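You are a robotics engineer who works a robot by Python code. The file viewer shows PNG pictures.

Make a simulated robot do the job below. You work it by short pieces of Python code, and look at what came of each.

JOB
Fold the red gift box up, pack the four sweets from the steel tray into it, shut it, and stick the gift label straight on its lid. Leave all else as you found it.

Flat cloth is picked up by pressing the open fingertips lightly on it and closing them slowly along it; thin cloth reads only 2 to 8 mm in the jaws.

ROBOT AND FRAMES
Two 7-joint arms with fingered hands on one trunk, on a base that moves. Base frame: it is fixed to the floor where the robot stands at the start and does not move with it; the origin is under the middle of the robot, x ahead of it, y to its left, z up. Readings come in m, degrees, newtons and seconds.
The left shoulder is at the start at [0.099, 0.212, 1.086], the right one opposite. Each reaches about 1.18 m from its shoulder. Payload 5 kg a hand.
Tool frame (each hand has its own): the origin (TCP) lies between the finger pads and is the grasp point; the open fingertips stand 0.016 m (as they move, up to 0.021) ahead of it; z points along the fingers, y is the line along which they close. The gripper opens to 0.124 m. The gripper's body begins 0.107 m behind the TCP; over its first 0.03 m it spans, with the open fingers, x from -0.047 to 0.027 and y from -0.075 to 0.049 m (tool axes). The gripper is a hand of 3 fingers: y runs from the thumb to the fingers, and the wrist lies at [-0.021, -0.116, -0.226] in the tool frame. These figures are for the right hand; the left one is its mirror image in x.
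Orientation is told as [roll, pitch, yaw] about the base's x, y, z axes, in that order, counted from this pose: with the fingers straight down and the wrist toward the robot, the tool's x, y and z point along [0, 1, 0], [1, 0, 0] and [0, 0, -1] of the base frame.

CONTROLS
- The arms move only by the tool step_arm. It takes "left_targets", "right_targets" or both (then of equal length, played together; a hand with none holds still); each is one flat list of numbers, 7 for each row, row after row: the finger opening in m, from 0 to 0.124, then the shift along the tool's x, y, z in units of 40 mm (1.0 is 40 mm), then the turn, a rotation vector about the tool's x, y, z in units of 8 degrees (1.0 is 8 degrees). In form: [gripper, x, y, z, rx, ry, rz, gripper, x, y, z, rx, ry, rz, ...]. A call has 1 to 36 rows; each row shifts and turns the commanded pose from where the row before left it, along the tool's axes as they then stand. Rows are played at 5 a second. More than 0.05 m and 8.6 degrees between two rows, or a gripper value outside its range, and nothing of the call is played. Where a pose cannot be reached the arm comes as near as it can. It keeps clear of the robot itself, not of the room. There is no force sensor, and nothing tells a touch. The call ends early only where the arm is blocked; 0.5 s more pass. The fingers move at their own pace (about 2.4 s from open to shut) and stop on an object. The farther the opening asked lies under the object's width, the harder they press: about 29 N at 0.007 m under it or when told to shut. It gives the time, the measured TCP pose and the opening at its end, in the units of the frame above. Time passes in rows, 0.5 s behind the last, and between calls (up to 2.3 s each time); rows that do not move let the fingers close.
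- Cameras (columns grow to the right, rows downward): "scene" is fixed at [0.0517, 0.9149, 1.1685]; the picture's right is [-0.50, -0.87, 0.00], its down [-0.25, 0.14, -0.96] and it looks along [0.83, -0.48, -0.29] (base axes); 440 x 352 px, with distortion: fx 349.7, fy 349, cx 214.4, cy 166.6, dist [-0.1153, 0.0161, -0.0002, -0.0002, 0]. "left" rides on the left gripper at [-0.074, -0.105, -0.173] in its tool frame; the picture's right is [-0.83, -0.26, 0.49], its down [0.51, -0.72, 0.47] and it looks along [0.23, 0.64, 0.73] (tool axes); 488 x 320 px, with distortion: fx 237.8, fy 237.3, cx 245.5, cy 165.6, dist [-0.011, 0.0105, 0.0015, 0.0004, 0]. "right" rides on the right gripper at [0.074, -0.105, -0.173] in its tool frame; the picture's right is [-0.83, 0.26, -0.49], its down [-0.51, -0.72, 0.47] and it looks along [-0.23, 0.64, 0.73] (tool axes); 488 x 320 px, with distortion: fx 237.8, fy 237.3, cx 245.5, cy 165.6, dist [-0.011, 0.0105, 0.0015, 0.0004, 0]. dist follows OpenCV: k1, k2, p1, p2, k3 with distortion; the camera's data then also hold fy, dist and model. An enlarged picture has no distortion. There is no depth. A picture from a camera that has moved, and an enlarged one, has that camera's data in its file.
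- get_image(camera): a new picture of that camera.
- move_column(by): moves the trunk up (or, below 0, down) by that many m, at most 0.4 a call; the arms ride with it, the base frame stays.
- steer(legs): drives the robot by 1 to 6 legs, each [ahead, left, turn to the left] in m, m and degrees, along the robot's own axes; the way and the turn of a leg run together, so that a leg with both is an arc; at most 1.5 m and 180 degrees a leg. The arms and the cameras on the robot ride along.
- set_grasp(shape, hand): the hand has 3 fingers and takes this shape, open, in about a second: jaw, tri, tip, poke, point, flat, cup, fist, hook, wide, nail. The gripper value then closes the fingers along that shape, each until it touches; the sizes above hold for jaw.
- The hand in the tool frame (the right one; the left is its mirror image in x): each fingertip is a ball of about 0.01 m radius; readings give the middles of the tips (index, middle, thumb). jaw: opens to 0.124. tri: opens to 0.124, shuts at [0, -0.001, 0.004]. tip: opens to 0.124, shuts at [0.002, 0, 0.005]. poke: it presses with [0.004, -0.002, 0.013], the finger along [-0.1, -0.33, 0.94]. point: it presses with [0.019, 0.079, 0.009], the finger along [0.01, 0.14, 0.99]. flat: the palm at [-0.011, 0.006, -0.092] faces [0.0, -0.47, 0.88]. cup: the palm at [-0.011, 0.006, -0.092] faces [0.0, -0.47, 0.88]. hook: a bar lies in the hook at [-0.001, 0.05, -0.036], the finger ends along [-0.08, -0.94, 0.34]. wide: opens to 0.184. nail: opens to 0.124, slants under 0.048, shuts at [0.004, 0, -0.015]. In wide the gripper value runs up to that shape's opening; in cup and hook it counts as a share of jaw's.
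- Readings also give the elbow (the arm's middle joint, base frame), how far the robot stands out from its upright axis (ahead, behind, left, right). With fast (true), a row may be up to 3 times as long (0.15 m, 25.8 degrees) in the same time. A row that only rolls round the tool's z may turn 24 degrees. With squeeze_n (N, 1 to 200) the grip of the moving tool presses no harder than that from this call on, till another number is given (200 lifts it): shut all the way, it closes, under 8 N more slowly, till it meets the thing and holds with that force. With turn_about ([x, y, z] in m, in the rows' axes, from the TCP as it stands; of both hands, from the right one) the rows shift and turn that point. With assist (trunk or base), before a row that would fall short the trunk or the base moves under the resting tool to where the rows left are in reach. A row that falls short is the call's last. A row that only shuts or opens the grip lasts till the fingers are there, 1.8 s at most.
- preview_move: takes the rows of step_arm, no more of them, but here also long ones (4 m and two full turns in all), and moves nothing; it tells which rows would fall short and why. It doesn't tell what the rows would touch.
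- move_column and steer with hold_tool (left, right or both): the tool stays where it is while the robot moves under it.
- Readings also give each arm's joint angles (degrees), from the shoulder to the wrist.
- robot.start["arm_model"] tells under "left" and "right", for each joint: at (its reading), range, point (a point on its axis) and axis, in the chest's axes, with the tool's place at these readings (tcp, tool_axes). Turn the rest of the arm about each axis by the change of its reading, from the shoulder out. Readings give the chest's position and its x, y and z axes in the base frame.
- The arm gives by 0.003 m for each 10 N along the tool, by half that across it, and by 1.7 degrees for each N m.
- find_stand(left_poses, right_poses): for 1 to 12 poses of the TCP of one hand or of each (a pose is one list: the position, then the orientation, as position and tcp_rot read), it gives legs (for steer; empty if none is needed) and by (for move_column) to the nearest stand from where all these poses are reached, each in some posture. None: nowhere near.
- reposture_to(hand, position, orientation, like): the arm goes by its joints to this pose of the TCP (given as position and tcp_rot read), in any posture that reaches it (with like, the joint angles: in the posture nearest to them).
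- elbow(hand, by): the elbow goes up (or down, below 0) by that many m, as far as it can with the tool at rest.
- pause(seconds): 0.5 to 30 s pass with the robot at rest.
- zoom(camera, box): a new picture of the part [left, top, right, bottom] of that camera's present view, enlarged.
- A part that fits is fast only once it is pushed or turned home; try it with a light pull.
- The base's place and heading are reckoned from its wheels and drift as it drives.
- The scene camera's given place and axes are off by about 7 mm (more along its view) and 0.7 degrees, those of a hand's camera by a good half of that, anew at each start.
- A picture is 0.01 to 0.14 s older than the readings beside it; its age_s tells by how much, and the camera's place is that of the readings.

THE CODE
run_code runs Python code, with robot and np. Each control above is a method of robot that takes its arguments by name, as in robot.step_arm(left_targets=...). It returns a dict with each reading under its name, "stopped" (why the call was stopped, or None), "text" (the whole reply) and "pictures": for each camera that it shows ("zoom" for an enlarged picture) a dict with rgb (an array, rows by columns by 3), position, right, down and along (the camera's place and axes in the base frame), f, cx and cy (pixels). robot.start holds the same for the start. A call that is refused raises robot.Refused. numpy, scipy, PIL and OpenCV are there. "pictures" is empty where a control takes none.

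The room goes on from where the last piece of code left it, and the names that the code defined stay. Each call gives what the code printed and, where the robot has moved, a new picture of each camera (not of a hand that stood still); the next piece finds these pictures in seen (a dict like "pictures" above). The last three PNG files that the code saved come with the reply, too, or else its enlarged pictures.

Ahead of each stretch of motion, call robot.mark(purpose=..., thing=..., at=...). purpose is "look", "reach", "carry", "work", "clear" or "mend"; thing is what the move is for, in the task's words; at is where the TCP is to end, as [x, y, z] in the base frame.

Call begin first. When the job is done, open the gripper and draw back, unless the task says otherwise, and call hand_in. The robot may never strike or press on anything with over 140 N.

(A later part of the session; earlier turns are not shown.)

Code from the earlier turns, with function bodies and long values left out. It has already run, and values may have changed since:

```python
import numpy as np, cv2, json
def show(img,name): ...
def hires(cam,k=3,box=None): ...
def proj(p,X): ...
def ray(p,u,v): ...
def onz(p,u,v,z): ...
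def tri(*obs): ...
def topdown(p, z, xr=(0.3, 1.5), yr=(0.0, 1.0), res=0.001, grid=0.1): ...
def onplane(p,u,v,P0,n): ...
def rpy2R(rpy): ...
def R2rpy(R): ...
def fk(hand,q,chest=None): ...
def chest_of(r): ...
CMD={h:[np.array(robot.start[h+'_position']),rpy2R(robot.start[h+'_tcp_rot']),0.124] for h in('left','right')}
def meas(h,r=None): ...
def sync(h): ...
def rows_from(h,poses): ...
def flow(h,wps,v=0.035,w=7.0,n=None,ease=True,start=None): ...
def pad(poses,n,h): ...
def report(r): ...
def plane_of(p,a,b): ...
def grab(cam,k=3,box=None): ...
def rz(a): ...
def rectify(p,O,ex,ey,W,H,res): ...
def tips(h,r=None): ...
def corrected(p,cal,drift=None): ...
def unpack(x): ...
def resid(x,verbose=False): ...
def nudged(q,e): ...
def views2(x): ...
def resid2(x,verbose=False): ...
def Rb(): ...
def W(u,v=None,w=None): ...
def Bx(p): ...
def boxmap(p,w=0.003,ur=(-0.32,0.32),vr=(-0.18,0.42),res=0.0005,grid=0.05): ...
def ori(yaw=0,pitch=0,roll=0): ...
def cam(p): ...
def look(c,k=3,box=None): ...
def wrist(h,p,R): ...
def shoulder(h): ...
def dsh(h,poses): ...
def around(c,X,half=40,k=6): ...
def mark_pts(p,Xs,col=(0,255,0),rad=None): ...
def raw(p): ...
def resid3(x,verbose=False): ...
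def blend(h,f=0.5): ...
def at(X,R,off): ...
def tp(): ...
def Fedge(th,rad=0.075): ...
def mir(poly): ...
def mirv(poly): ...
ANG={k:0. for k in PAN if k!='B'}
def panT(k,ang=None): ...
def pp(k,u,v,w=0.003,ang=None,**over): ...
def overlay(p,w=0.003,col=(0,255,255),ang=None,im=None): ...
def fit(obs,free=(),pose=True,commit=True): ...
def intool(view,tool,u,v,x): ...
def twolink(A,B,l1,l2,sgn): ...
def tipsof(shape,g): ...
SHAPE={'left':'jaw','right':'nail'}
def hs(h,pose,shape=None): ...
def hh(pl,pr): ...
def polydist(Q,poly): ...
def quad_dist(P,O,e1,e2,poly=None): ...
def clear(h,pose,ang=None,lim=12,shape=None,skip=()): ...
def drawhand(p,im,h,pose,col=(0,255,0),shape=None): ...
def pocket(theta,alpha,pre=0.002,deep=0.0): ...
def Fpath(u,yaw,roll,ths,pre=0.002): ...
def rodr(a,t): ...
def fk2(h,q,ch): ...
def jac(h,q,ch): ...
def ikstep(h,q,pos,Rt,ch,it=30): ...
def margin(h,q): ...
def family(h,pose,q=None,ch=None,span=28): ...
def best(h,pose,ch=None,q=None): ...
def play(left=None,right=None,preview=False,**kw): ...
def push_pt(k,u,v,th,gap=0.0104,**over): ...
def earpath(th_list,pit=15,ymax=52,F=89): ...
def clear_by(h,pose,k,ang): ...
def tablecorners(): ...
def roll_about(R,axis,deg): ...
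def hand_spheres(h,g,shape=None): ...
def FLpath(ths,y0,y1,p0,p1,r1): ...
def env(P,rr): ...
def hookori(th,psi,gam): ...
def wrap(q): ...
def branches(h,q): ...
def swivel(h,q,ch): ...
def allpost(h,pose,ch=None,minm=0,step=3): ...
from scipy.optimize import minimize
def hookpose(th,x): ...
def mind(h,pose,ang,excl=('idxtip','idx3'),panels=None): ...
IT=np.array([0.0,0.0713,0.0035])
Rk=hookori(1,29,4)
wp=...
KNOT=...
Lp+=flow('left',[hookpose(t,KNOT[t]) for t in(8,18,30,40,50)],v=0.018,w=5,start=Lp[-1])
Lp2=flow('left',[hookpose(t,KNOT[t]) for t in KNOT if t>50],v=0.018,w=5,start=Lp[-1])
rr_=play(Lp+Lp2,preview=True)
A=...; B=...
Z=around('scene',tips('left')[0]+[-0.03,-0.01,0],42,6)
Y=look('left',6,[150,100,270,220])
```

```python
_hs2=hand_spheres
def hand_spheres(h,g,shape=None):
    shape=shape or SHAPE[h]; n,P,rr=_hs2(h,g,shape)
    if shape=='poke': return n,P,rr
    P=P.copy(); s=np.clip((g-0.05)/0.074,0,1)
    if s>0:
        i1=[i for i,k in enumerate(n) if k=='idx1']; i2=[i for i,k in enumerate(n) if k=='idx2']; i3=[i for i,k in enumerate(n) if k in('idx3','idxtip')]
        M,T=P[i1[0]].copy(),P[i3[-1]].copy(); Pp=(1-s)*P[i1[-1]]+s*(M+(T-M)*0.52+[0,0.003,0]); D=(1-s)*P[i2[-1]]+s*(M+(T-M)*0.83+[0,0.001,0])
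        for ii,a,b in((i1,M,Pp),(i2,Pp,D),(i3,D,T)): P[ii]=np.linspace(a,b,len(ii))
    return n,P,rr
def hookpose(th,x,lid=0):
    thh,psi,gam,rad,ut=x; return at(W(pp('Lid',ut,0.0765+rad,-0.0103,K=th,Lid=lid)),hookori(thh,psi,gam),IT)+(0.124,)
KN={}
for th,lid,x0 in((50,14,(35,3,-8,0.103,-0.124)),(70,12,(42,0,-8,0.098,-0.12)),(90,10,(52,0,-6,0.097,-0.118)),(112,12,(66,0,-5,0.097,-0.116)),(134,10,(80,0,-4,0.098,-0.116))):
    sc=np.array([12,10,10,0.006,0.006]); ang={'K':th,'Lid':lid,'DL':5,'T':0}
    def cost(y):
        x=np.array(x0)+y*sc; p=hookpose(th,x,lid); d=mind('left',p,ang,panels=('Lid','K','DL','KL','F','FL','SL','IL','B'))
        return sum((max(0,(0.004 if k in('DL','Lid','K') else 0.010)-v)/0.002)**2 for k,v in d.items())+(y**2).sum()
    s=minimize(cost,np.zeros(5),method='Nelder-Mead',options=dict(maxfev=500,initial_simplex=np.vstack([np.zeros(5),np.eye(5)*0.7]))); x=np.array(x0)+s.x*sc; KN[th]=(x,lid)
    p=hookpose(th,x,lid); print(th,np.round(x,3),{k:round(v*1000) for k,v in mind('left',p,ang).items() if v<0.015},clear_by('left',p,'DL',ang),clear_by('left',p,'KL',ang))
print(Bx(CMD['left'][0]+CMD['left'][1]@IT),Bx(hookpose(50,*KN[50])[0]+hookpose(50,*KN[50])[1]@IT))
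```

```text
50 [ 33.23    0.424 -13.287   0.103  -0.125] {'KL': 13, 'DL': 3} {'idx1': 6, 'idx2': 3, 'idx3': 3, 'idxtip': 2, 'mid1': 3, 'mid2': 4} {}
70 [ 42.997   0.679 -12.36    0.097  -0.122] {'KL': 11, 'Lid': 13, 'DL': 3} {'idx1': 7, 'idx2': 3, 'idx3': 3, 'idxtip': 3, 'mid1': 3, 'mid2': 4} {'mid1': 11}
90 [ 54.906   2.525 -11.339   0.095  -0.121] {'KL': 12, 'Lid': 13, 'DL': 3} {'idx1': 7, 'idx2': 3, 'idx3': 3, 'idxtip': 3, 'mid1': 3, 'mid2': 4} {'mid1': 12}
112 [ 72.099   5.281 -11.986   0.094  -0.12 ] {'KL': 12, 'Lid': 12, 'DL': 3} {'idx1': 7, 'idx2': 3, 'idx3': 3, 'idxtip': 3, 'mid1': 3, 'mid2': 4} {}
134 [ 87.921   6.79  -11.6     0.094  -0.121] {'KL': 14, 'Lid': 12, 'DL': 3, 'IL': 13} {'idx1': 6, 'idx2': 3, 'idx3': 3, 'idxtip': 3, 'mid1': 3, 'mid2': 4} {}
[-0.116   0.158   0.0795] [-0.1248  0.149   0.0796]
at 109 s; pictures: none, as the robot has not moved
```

```python
def kn(th):
    ks=sorted(KN); X=np.array([np.r_[KN[k][0],KN[k][1]] for k in ks]); v=[np.interp(th,ks,X[:,i]) for i in range(6)]
    if th>ks[-1]: v=X[-1]
    return hookpose(th,v[:5],v[5])
Lp=flow('left',[kn(50)+(0.008,)]+[kn(t) for t in(60,70,80,90)],v=0.014,w=5)
rr_=play(Lp,preview=True)
if 'every row' in rr_['text']:
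    robot.mark(purpose='work',thing='red gift box back wall',at=list(map(float,Lp[-1][0])))
    r=play(Lp); tp(); ANG.update(K=90,Lid=10,DL=5,T=0)
    A=around('scene',W(-0.05,0.08,0.13),130,4); B=look('left',2); show(overlay(A),'a.png'); show(overlay(B),'b.png')
```

```text
10 rows; every row is in reach
left fingertips at the last pose, as now bent (base frame): [[0.603, 0.553, 0.925], [0.528, 0.502, 0.941], [0.568, 0.445, 0.998]]
t=113.8 stopped: None
  left [0.5834 0.5035 0.9582] rot [-99.9, 33.5, 74.0] w 0.1091 err mm [0.1 1.1 0.3] deg 0.5 elbow [0.3724, -0.0012, 0.9413] q [61.5, 36.4, -25.7, 74.8, 118.4, -73.4, 44.2]
  right [0.8543 0.4346 0.839 ] rot [-18.0, -2.6, 176.9] w 0.0986 err mm [-1.6 -2.5  7.9] deg 0.5 elbow [1.3502, 0.3072, 1.2821] q [125.4, 46.0, -127.7, 117.8, 44.4, -22.0, 20.9]
  left tool [[-0.0003, 0.0582, 0.0056], [0.0126, -0.0044, -0.0566], [0.0002, -0.0724, 0.0017]] box [[-0.122, 0.0769, 0.108], [-0.1944, 0.0272, 0.123], [-0.1508, -0.0288, 0.1791]]
  right tool [[0.0079, 0.0581, 0.0048], [-0.0155, 0.0575, 0.0051], [-0.0042, -0.0609, 0.0028]] box [[0.0768, -0.0314, 0.0155], [0.0779, -0.009, 0.0224], [0.196, -0.0213, 0.0157]]
at 115 s; pictures: scene, left, a.png, b.png
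```

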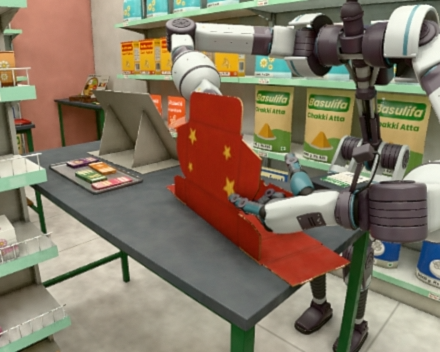

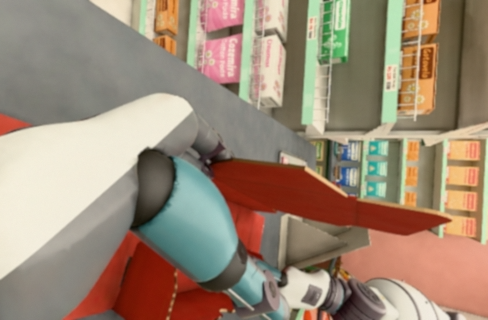

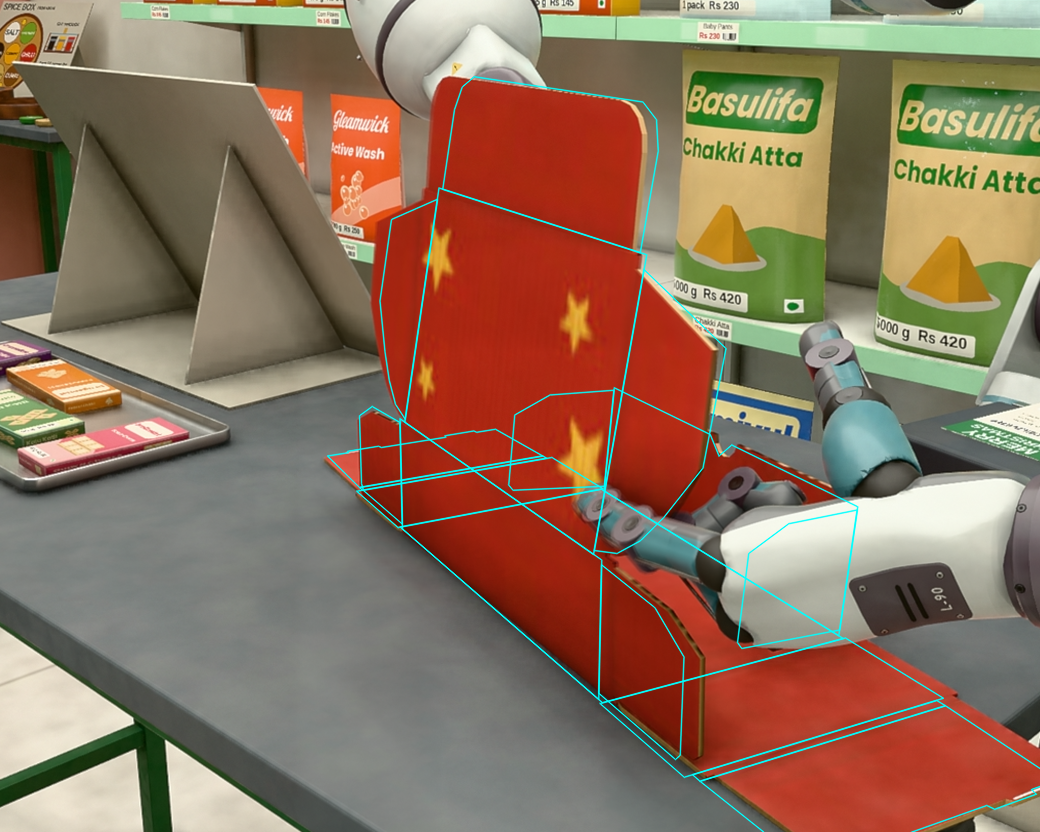

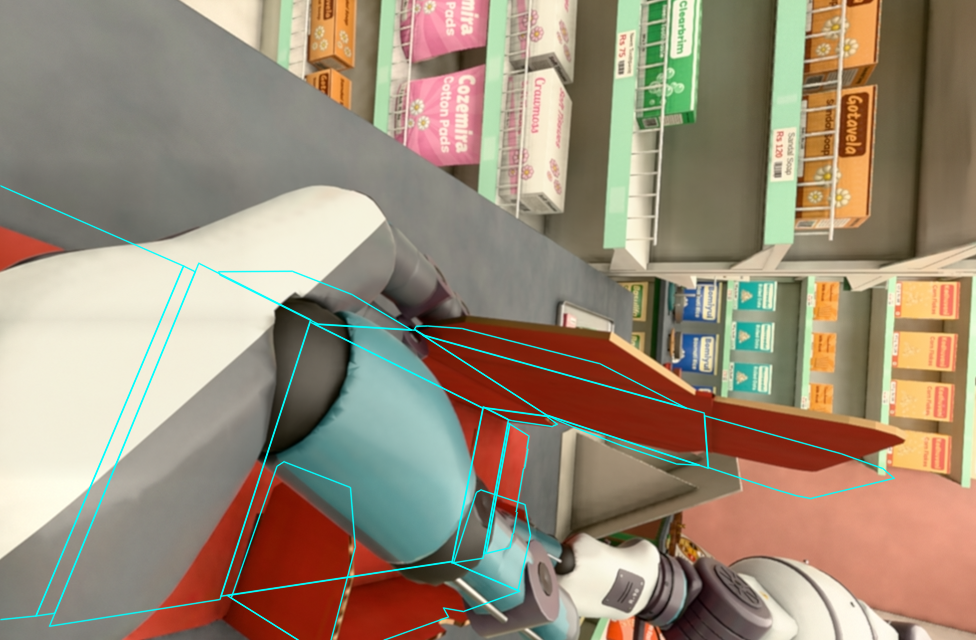

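```python
C=look('right',2); A2=around('scene',W(-0.2,0.0,0.03),90,5); show(overlay(A2),'a.png'); show(overlay(C),'c.png')
```

```text
at 118 s; pictures: a.png, c.png
```

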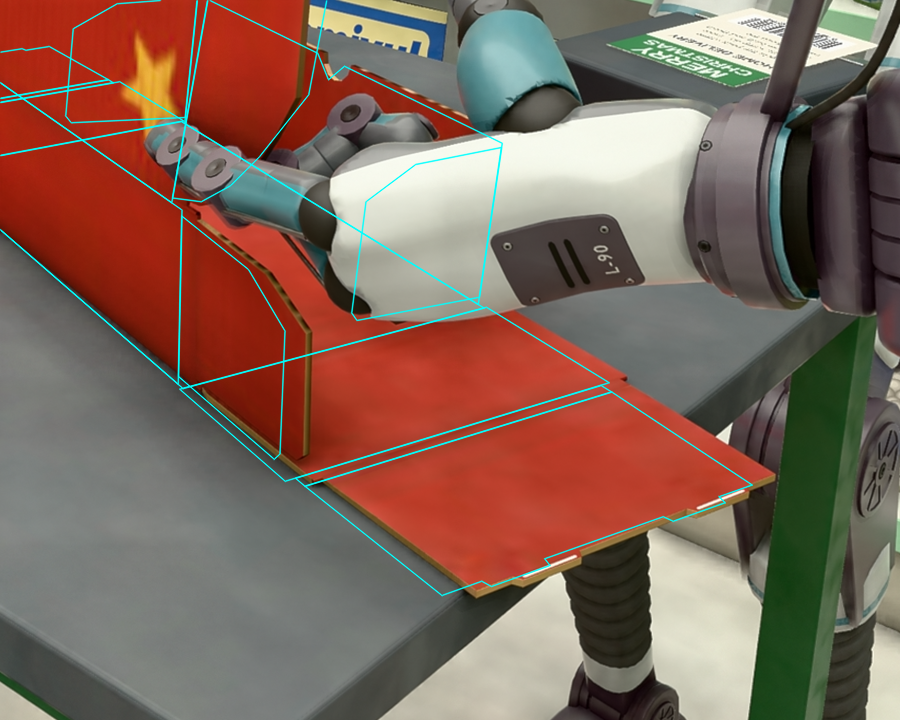

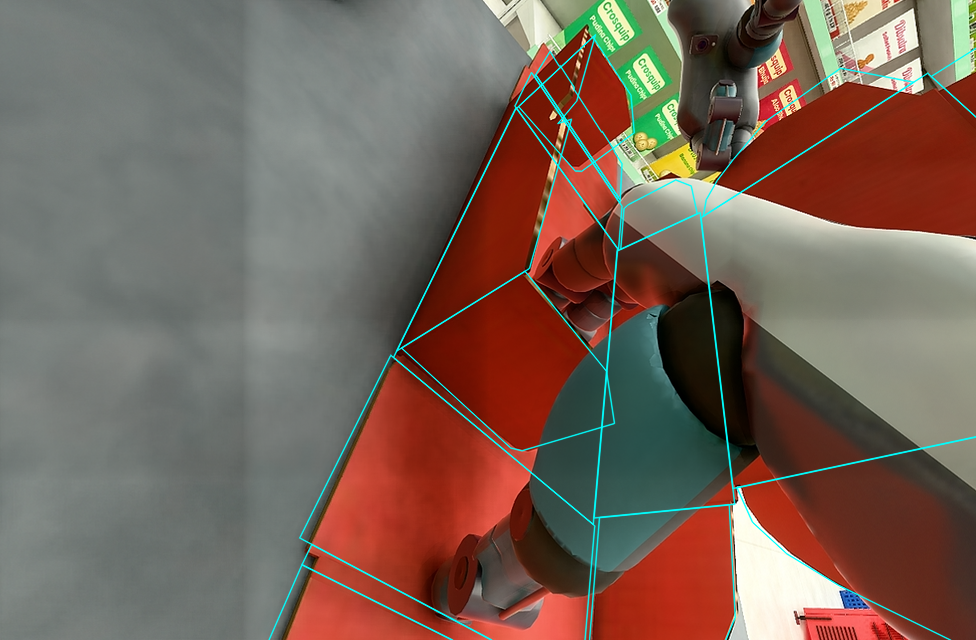

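```python
fit([(A2,'ILB',478,592),(A2,'ILF',773,476),(A2,'SLF',627,379),(A2,'SLB',308,479),(A2,'eKL',311,331),(A,'DLc',716,347),(A,'LidL',645,258),(A,'TL',641,108),(A,'TR',440,80),(A,'IRB',327,456),(A,'nR',717,436),
(C,'SRF',308,552),(C,'FR',532,268),(C,'KRt',734,503),(B,'DLc',610,339),(B,'LidL',712,398),(B,'TL',897,436)],free=['K','Lid','DL','T','KL'])
tp()
IT=np.array([-0.0003,0.0585,0.0056])
_t=tipsof
Lq=[kn(t) for t in(100,112,124,134)]
for t,p in zip((100,112,124,134),Lq):
    p=(p[0],p[1],0.10); ang={'K':t,'Lid':10,'DL':3}
    print(t,{k:round(v*1000) for k,v in mind('left',p,ang).items() if v<0.015},np.round(Bx(p[0]+p[1]@IT),3))
```

```text
box [0.7182 0.463  0.8191] -1.24 moved(box frame) mm [-2.2 -3.7  0. ] {'K': np.float64(90.5), 'Lid': np.float64(4.7), 'DL': np.float64(-1.0), 'T': np.float64(-1.0), 'KL': np.float64(-0.6)}
 res [2.4 1.5 2.2 3.8 0.9 2.5 6.1 6.8 3.1 1.7 3.4 4.5 4.6 4.  1.5 1.4 0.9] nudge mm [array([ 0., -0.,  0.]), array([ 0.4,  0.3, -0.3]), array([-2. , -1.1, -1.3]), array([ 0.2,  0.2, -0.8])]
  left tool [[-0.0003, 0.0582, 0.0056], [0.0126, -0.0044, -0.0566], [0.0002, -0.0724, 0.0017]] box [[-0.1178, 0.0838, 0.108], [-0.1915, 0.0358, 0.123], [-0.1493, -0.0212, 0.1791]]
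  right tool [[0.0079, 0.0581, 0.0048], [-0.0155, 0.0575, 0.0051], [-0.0042, -0.0609, 0.0028]] box [[0.0782, -0.0296, 0.0155], [0.0798, -0.0073, 0.0224], [0.1976, -0.0226, 0.0157]]
100 {'K': 15, 'KL': 0, 'DL': 6} [-0.121  0.069  0.099]
112 {'K': 14, 'KL': 0, 'Lid': 14, 'DL': 6} [-0.12   0.049  0.095]
124 {'K': 13, 'KL': 1, 'Lid': 15, 'DL': 5} [-0.121  0.031  0.088]
134 {'F': 14, 'K': 13, 'FL': 14, 'KL': 2, 'Lid': 15, 'DL': 5, 'IL': 10} [-0.121  0.017  0.079]
at 118 s; pictures: none, as the robot has not moved
```

```python
def kn2(th):
    ks=sorted(KN); X=np.array([np.r_[KN[k][0],KN[k][1]] for k in ks]); v=np.array([np.interp(th,ks,X[:,i]) for i in range(6)]); v[3]=0.103; v[4]=-0.119; v[0]-=3; v[1]-=3
    return hookpose(th,v[:5],6)
for t in(100,112,124,134):
    p=kn2(t); print(t,{k:round(v*1000) for k,v in mind('left',(p[0],p[1],0.10),{'K':t,'Lid':6,'DL':0}).items() if v<0.015})
Lp=flow('left',[kn2(t) for t in(100,112,124,134)],v=0.014,w=5)
Rp=flow('right',[(CMD['right'][0]+[0,0,-0.003],None)],n=2,ease=False)
rr_=play(Lp,Rp,preview=True)
if 'every row' in rr_['text']:
    robot.mark(purpose='work',thing='red gift box back wall',at=list(map(float,Lp[-1][0])))
    r=play(Lp,Rp); tp(); ANG.update(K=134,Lid=0)
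    A=around('scene',W(-0.08,0.02,0.10),130,4); B=look('left',2); show(overlay(A),'a.png'); show(overlay(B),'b.png')
```

```text
100 {'KL': 9, 'Lid': 14, 'DL': -1}
112 {'KL': 8, 'Lid': 14, 'DL': -1}
124 {'KL': 9, 'Lid': 14, 'DL': -1}
134 {'KL': 10, 'Lid': 14, 'DL': -1}
8 rows; every row is in reach
left fingertips at the last pose, as now bent (base frame): [[0.6, 0.481, 0.905], [0.525, 0.428, 0.891], [0.567, 0.351, 0.913]]
right fingertips at the last pose, as now bent (base frame): [[0.798, 0.435, 0.822], [0.8, 0.457, 0.829], [0.917, 0.439, 0.823]]
t=122.2 stopped: None
  left [0.5807 0.4224 0.9106] rot [-94.7, 3.7, 77.7] w 0.1116 err mm [-0.3  1.   2.8] deg 0.8 elbow [0.4103, -0.0783, 0.8775] q [45.6, 32.6, -12.4, 80.1, 124.9, -72.1, 9.7]
  right [0.8539 0.4342 0.8374] rot [-18.4, -2.8, 176.8] w 0.0985 err mm [-2.  -2.9  9.3] deg 0.7 elbow [1.3482, 0.3091, 1.2721] q [124.8, 46.2, -127.2, 118.0, 43.6, -22.3, 21.2]
  left tool [[-0.0016, 0.0647, 0.0049], [0.0123, -0.005, -0.0571], [0.0002, -0.0724, 0.0017]] box [[-0.1195, 0.019, 0.0893], [-0.1926, -0.0388, 0.0749], [-0.1487, -0.1148, 0.0961]]
  right tool [[0.0079, 0.0581, 0.0048], [-0.0155, 0.0575, 0.0051], [-0.005, -0.0605, 0.0033]] box [[0.0778, -0.0298, 0.0141], [0.0795, -0.0076, 0.0211], [0.1968, -0.0221, 0.0138]]
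at 123 s; pictures: scene, left, a.png, b.png
```

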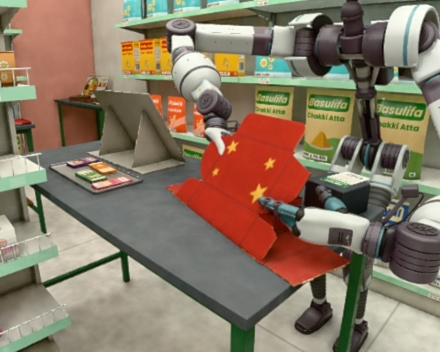

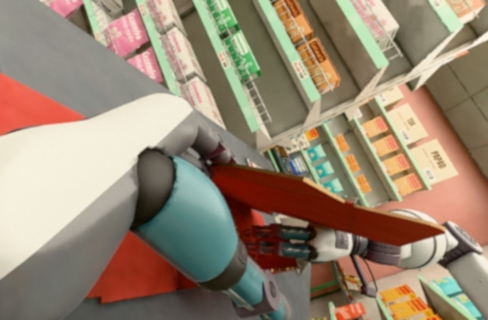

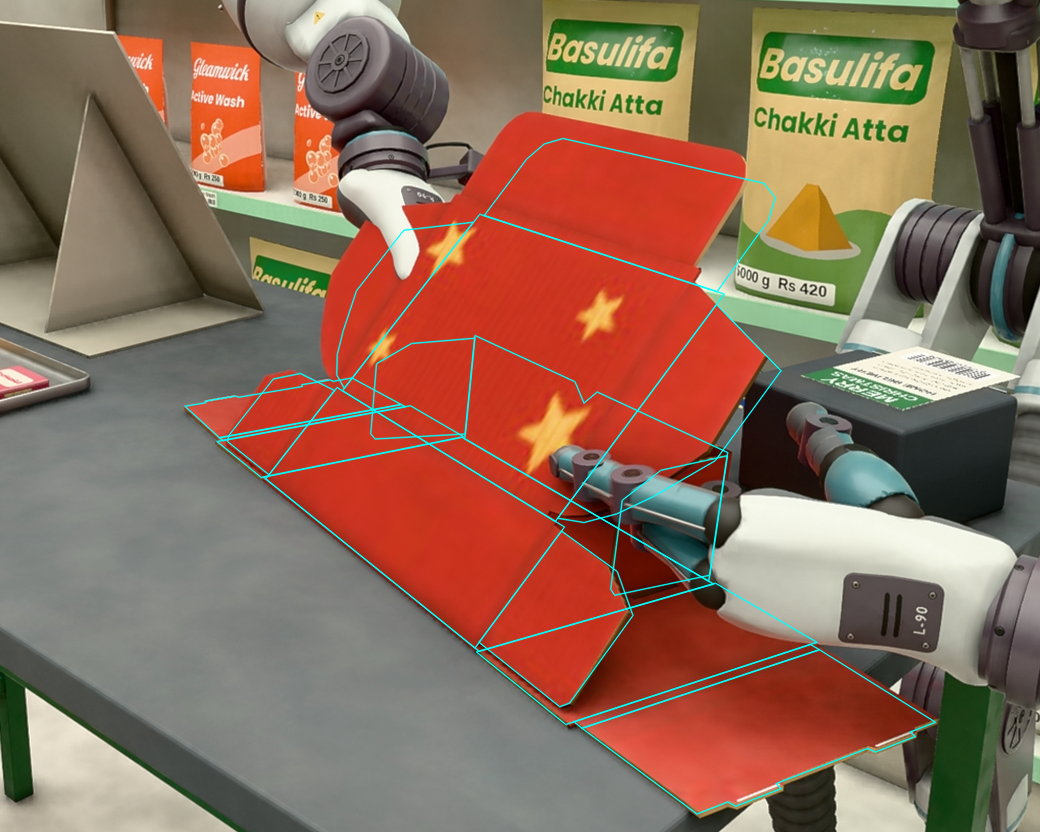

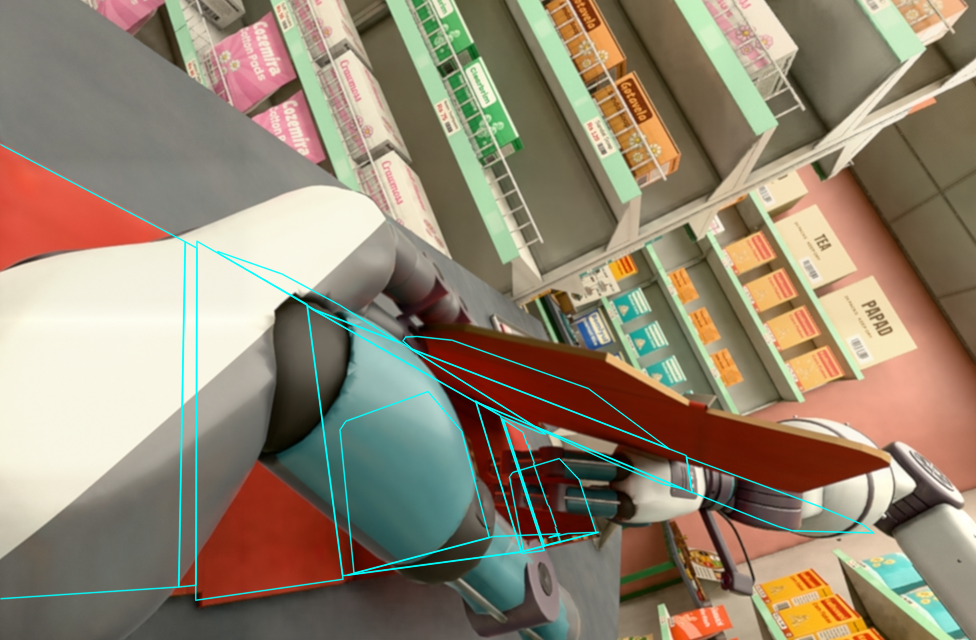

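```python
fit([(A,'ILB',699,812),(A,'ILF',935,721),(A,'IRB',185,405),(A,('KL',-0.1975,0.1335,0),628,606),(A,('KL',-0.173,0.147,0),610,563),(A,('K',-0.1253,0.152,0),557,516),(A,('Lid',-0.1175,0.301,0),698,268),(A,('T',-0.106,0.363,0),740,155),(A,('T',0.106,0.363,0),513,118),(A,('DL',-0.1825,0.2715,0),763,354),(B,'DLc',606,358),(B,'LidL',706,407)],free=['K','Lid','DL','T'])
```

```text
box [0.7194 0.4611 0.8191] -1.15 moved(box frame) mm [ 1.3 -1.8  0. ] {'K': np.float64(130.4), 'Lid': np.float64(-3.3), 'DL': np.float64(4.6), 'T': np.float64(-2.7)}
 res [1.1 1.5 0.9 2.3 0.4 2.5 1.4 4.9 5.7 2.3 0.6 1.2] nudge mm [array([-0. , -0. ,  0.2]), array([ 0.2,  0.1, -0.6])]
at 123 s; pictures: none, as the robot has not moved
```

```python
def kn3(th,gap=0.0103):
    ks=sorted(KN); X=np.array([np.r_[KN[k][0],KN[k][1]] for k in ks]); v=np.array([np.interp(th,ks,X[:,i]) for i in range(6)]); v[0]=min(v[0]-3,82); v[1]-=3
    return at(W(pp('Lid',-0.119,0.0765+0.103,-gap,K=th,Lid=6)),hookori(*v[:3]),IT)+(0.124,)
p=kn3(139); print({k:round(v*1000) for k,v in mind('left',(p[0],p[1],0.11),{'K':135,'Lid':-6,'DL':3}).items() if v<0.015})
Lp=flow('left',[p],v=0.006,ease=False); Lp+=[Lp[-1]]
Lp+=flow('left',[kn3(t) for t in(125,110,95,80,72)],v=0.016,w=5,start=Lp[-1])
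rr_=play(Lp,preview=True)
if 'every row' in rr_['text']:
    robot.mark(purpose='work',thing='red gift box back wall',at=list(map(float,Lp[-1][0])))
    r=play(Lp); tp(); ANG.update(K=88,Lid=0,DL=0,T=0)
    A=around('scene',W(-0.08,0.06,0.13),130,4); B=look('left',2); show(overlay(A),'a.png'); show(overlay(B),'b.png')
```

```text
{'Lid': 8, 'DL': -5}
14 rows; every row is in reach
left fingertips at the last pose, as now bent (base frame): [[0.603, 0.585, 0.916], [0.527, 0.544, 0.948], [0.57, 0.5, 1.014]]
t=129.3 stopped: None
  left [0.5836 0.5469 0.9612] rot [-101.7, 47.8, 70.4] w 0.1174 err mm [-0.6  1.1  0.8] deg 0.0 elbow [0.3815, 0.0602, 0.9861] q [71.8, 34.0, -33.0, 64.6, 115.0, -80.8, 55.1]
  right [0.8543 0.4346 0.8371] rot [-18.2, -2.8, 176.9] w 0.0988 err mm [-1.6 -2.5  9. ] deg 0.7 elbow [1.3487, 0.3076, 1.2806] q [125.0, 46.2, -127.4, 117.8, 44.0, -21.9, 21.0]
  left tool [[-0.0006, 0.0707, 0.0029], [0.0123, -0.004, -0.0568], [0.0002, -0.0724, 0.0017]] box [[-0.1196, 0.128, 0.0905], [-0.1943, 0.0807, 0.1292], [-0.1513, 0.0365, 0.1958]]
  right tool [[0.0079, 0.0581, 0.0048], [-0.0155, 0.0575, 0.0051], [-0.0068, -0.0607, 0.0023]] box [[0.0768, -0.0278, 0.0138], [0.0785, -0.0056, 0.0208], [0.1962, -0.0187, 0.0149]]
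at 131 s; pictures: scene, left, a.png, b.png
```

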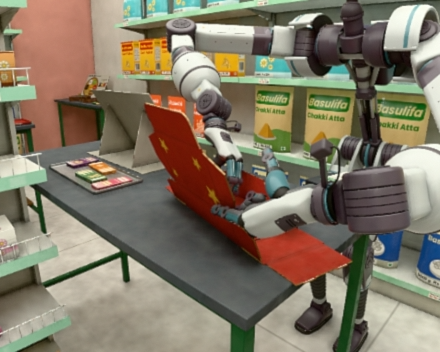

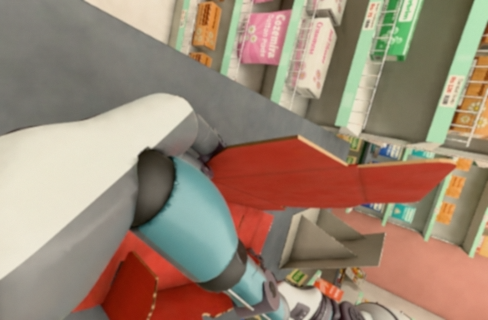

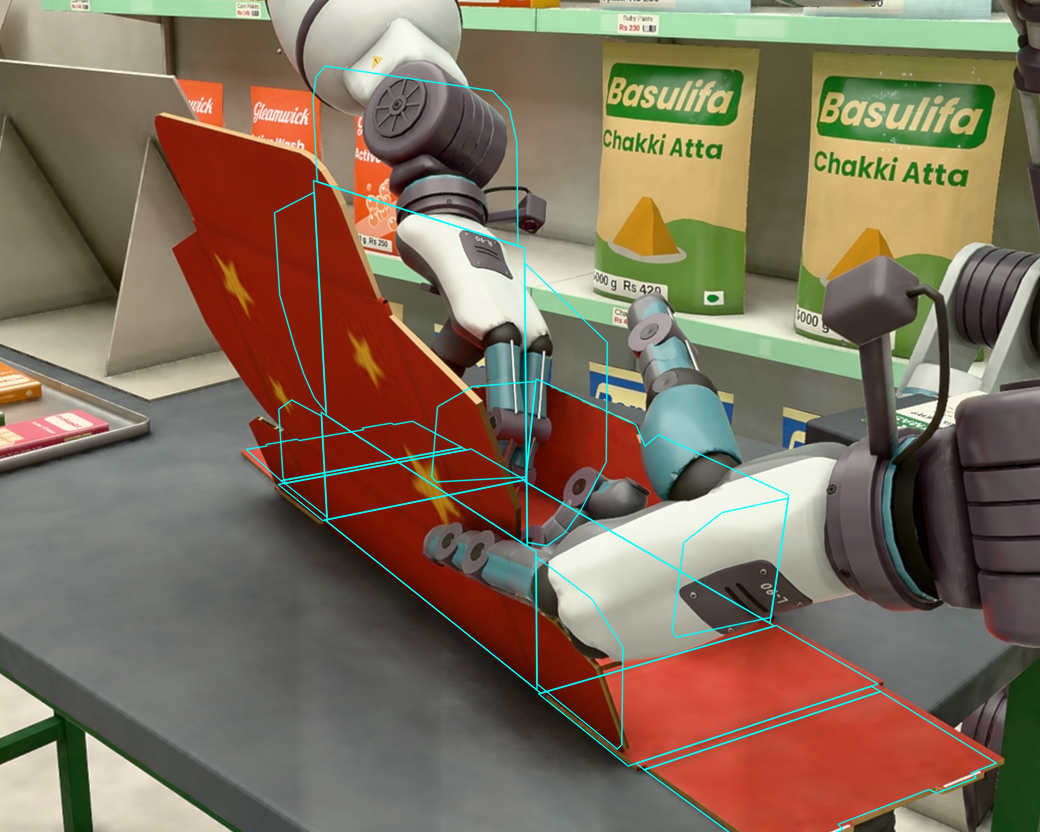

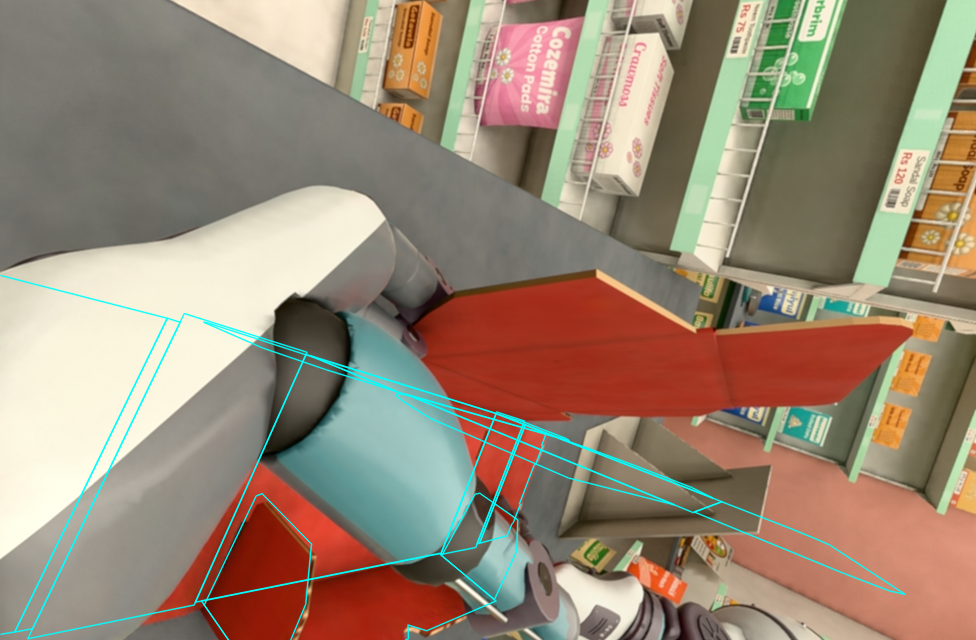

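```python
ANG.update(K=70,Lid=-5)
fit([(A,'ILF',1002,761),(A,'IRB',243,451),(A,('KL',-0.1975,0.1335,0),602,669),(A,('KR',0.1975,0.1335,0),249,423),(A,('Lid',-0.1175,0.301,0),385,304),(A,('T',0.106,0.363,0),158,119),(A,('DR',0.1825,0.2715,0),172,251),(A,('DL',-0.1825,0.2715,0),478,405),(B,'DLc',596,276),(B,'LidL',716,333),(B,'DLb',455,296),(B,'TL',905,322)],free=['K','Lid','DL','T','DR','KL'],pose=False)
IT=np.array([0.0,0.0708,0.003])
for k in('DL','KL','Lid'): print(k,clear_by('left',meas('left')+(0.124,),k,{}))
Z=around('scene',tips('left')[0]+[-0.03,-0.01,0],42,6); show(cv2.resize(Z['rgb'],None,fx=2,fy=2,interpolation=cv2.INTER_CUBIC),'a.png')
Y=look('left',6,[150,100,270,220]); show(Y['rgb'],'b.png')
```

```text
box [0.7194 0.4611 0.8191] -1.15 moved(box frame) mm [-0. -0.  0.] {'K': np.float64(69.1), 'Lid': np.float64(0.5), 'DL': np.float64(-1.5), 'T': np.float64(-2.0), 'DR': np.float64(-6.1), 'KL': np.float64(4.8)}
 res [6.3 4.6 6.  2.3 3.1 4.3 1.2 6.3 4.5 1.6 1.1 3.7] nudge mm [array([1.4, 0.6, 1.1]), array([ 3.1,  1.3, -0.8])]
DL {'idx1': 3, 'idx2': 3, 'idx3': 5, 'idxtip': 6, 'mid1': 1, 'mid2': 2}
KL {'mid1': 9, 'mid2': 10}
Lid {'idx3': 8, 'idxtip': 6}
at 132 s; pictures: a.png, b.png
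```

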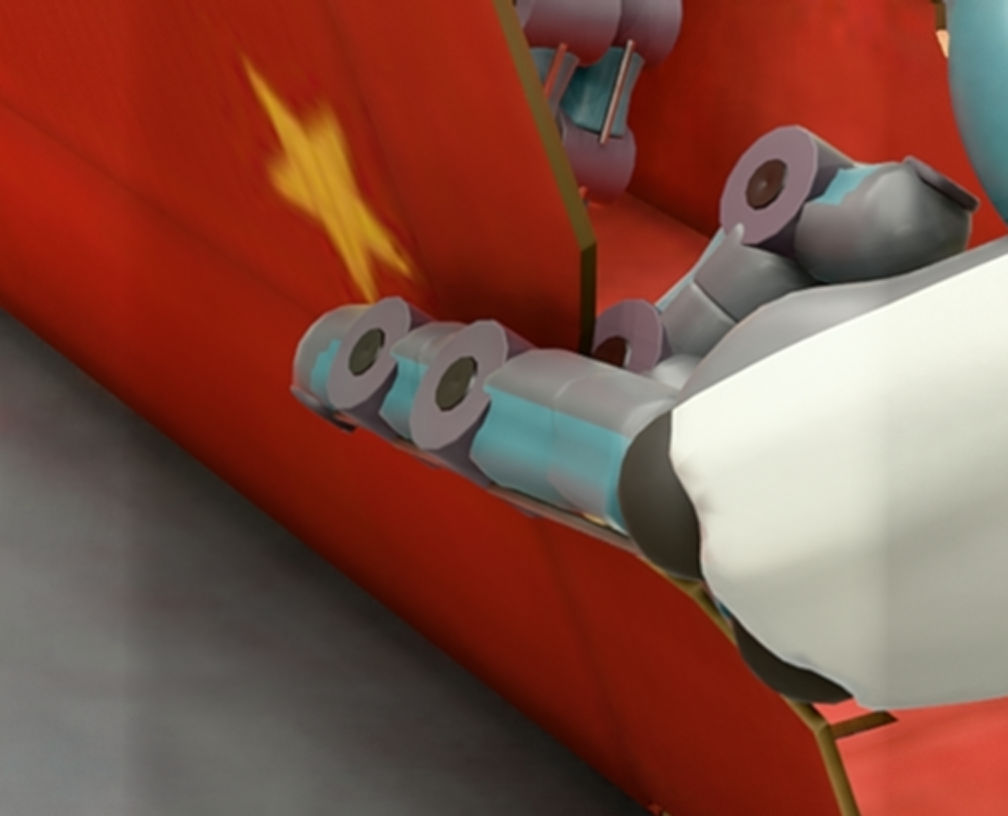

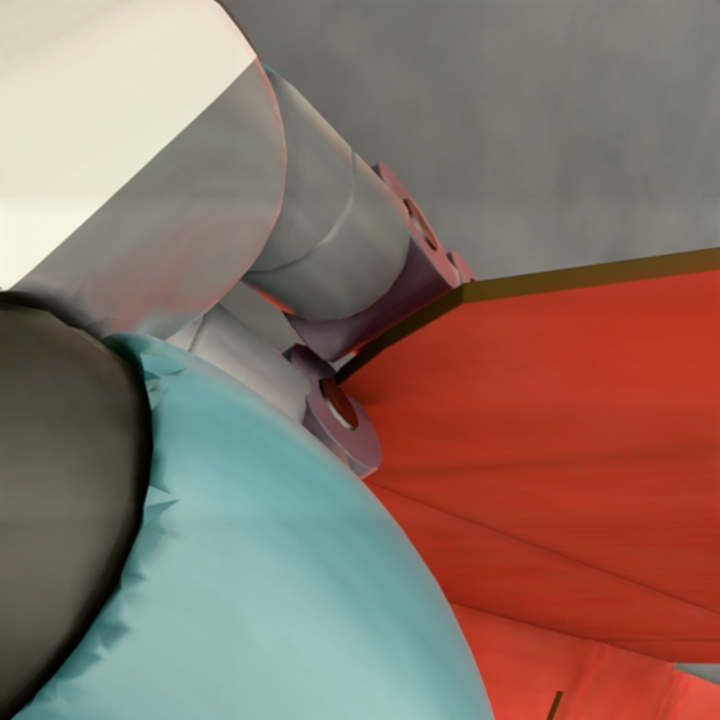

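```python
Lp=flow('left',[kn3(t) for t in(85,100,115,122)],v=0.018,w=6)
Lp+=flow('left',[kn3(t) for t in(108,96,90)],v=0.014,w=5,start=Lp[-1])
e=Lp[-1]; out=(e[0]+Rb()@np.array([-0.06,0.002,0.002]),e[1],0.124)
Lp+=flow('left',[out],v=0.018,start=e)
print({k:round(v*1000) for k,v in mind('left',out,{'K':88,'Lid':0,'DL':0,'KL':0},excl=()).items() if v<0.02})
rr_=play(Lp,preview=True)
if 'every row' in rr_['text']:
    robot.mark(purpose='mend',thing='red gift box back wall',at=list(map(float,out[0])))
    r=play(Lp); tp(); ANG.update(K=88,Lid=0,DL=0,T=0,DR=0,KL=0)
    A=around('scene',W(-0.08,0.06,0.13),130,4); B=look('left',2); show(overlay(A),'a.png'); show(overlay(B),'b.png')
```

```text
{'DL': 5}
21 rows; every row is in reach
left fingertips at the last pose, as now bent (base frame): [[0.543, 0.555, 0.928], [0.468, 0.499, 0.957], [0.511, 0.445, 1.015]]
t=137.4 stopped: None
  left [0.5248 0.5012 0.9719] rot [-98.2, 36.9, 74.7] w 0.1192 err mm [0.5 1.4 1. ] deg 0.4 elbow [0.3524, 0.0043, 0.9711] q [64.8, 39.3, -25.8, 70.0, 118.7, -79.1, 45.0]
  right [0.8546 0.4355 0.8387] rot [-18.2, -2.8, 176.8] w 0.0988 err mm [-1.3 -1.6 10.6] deg 0.6 elbow [1.3487, 0.3076, 1.2806] q [124.8, 46.1, -127.4, 117.7, 43.8, -22.0, 21.1]
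  left tool [[-0.0002, 0.0709, 0.0033], [0.0123, -0.004, -0.0568], [0.0002, -0.0724, 0.0017]] box [[-0.1783, 0.0907, 0.1107], [-0.252, 0.0346, 0.139], [-0.2079, -0.0204, 0.1963]]
  right tool [[0.0083, 0.0596, 0.0053], [-0.0155, 0.0575, 0.0051], [-0.0068, -0.0607, 0.0023]] box [[0.0756, -0.027, 0.0149], [0.0788, -0.0046, 0.0224], [0.1965, -0.0179, 0.0165]]
at 137 s; pictures: scene, left, a.png, b.png
```

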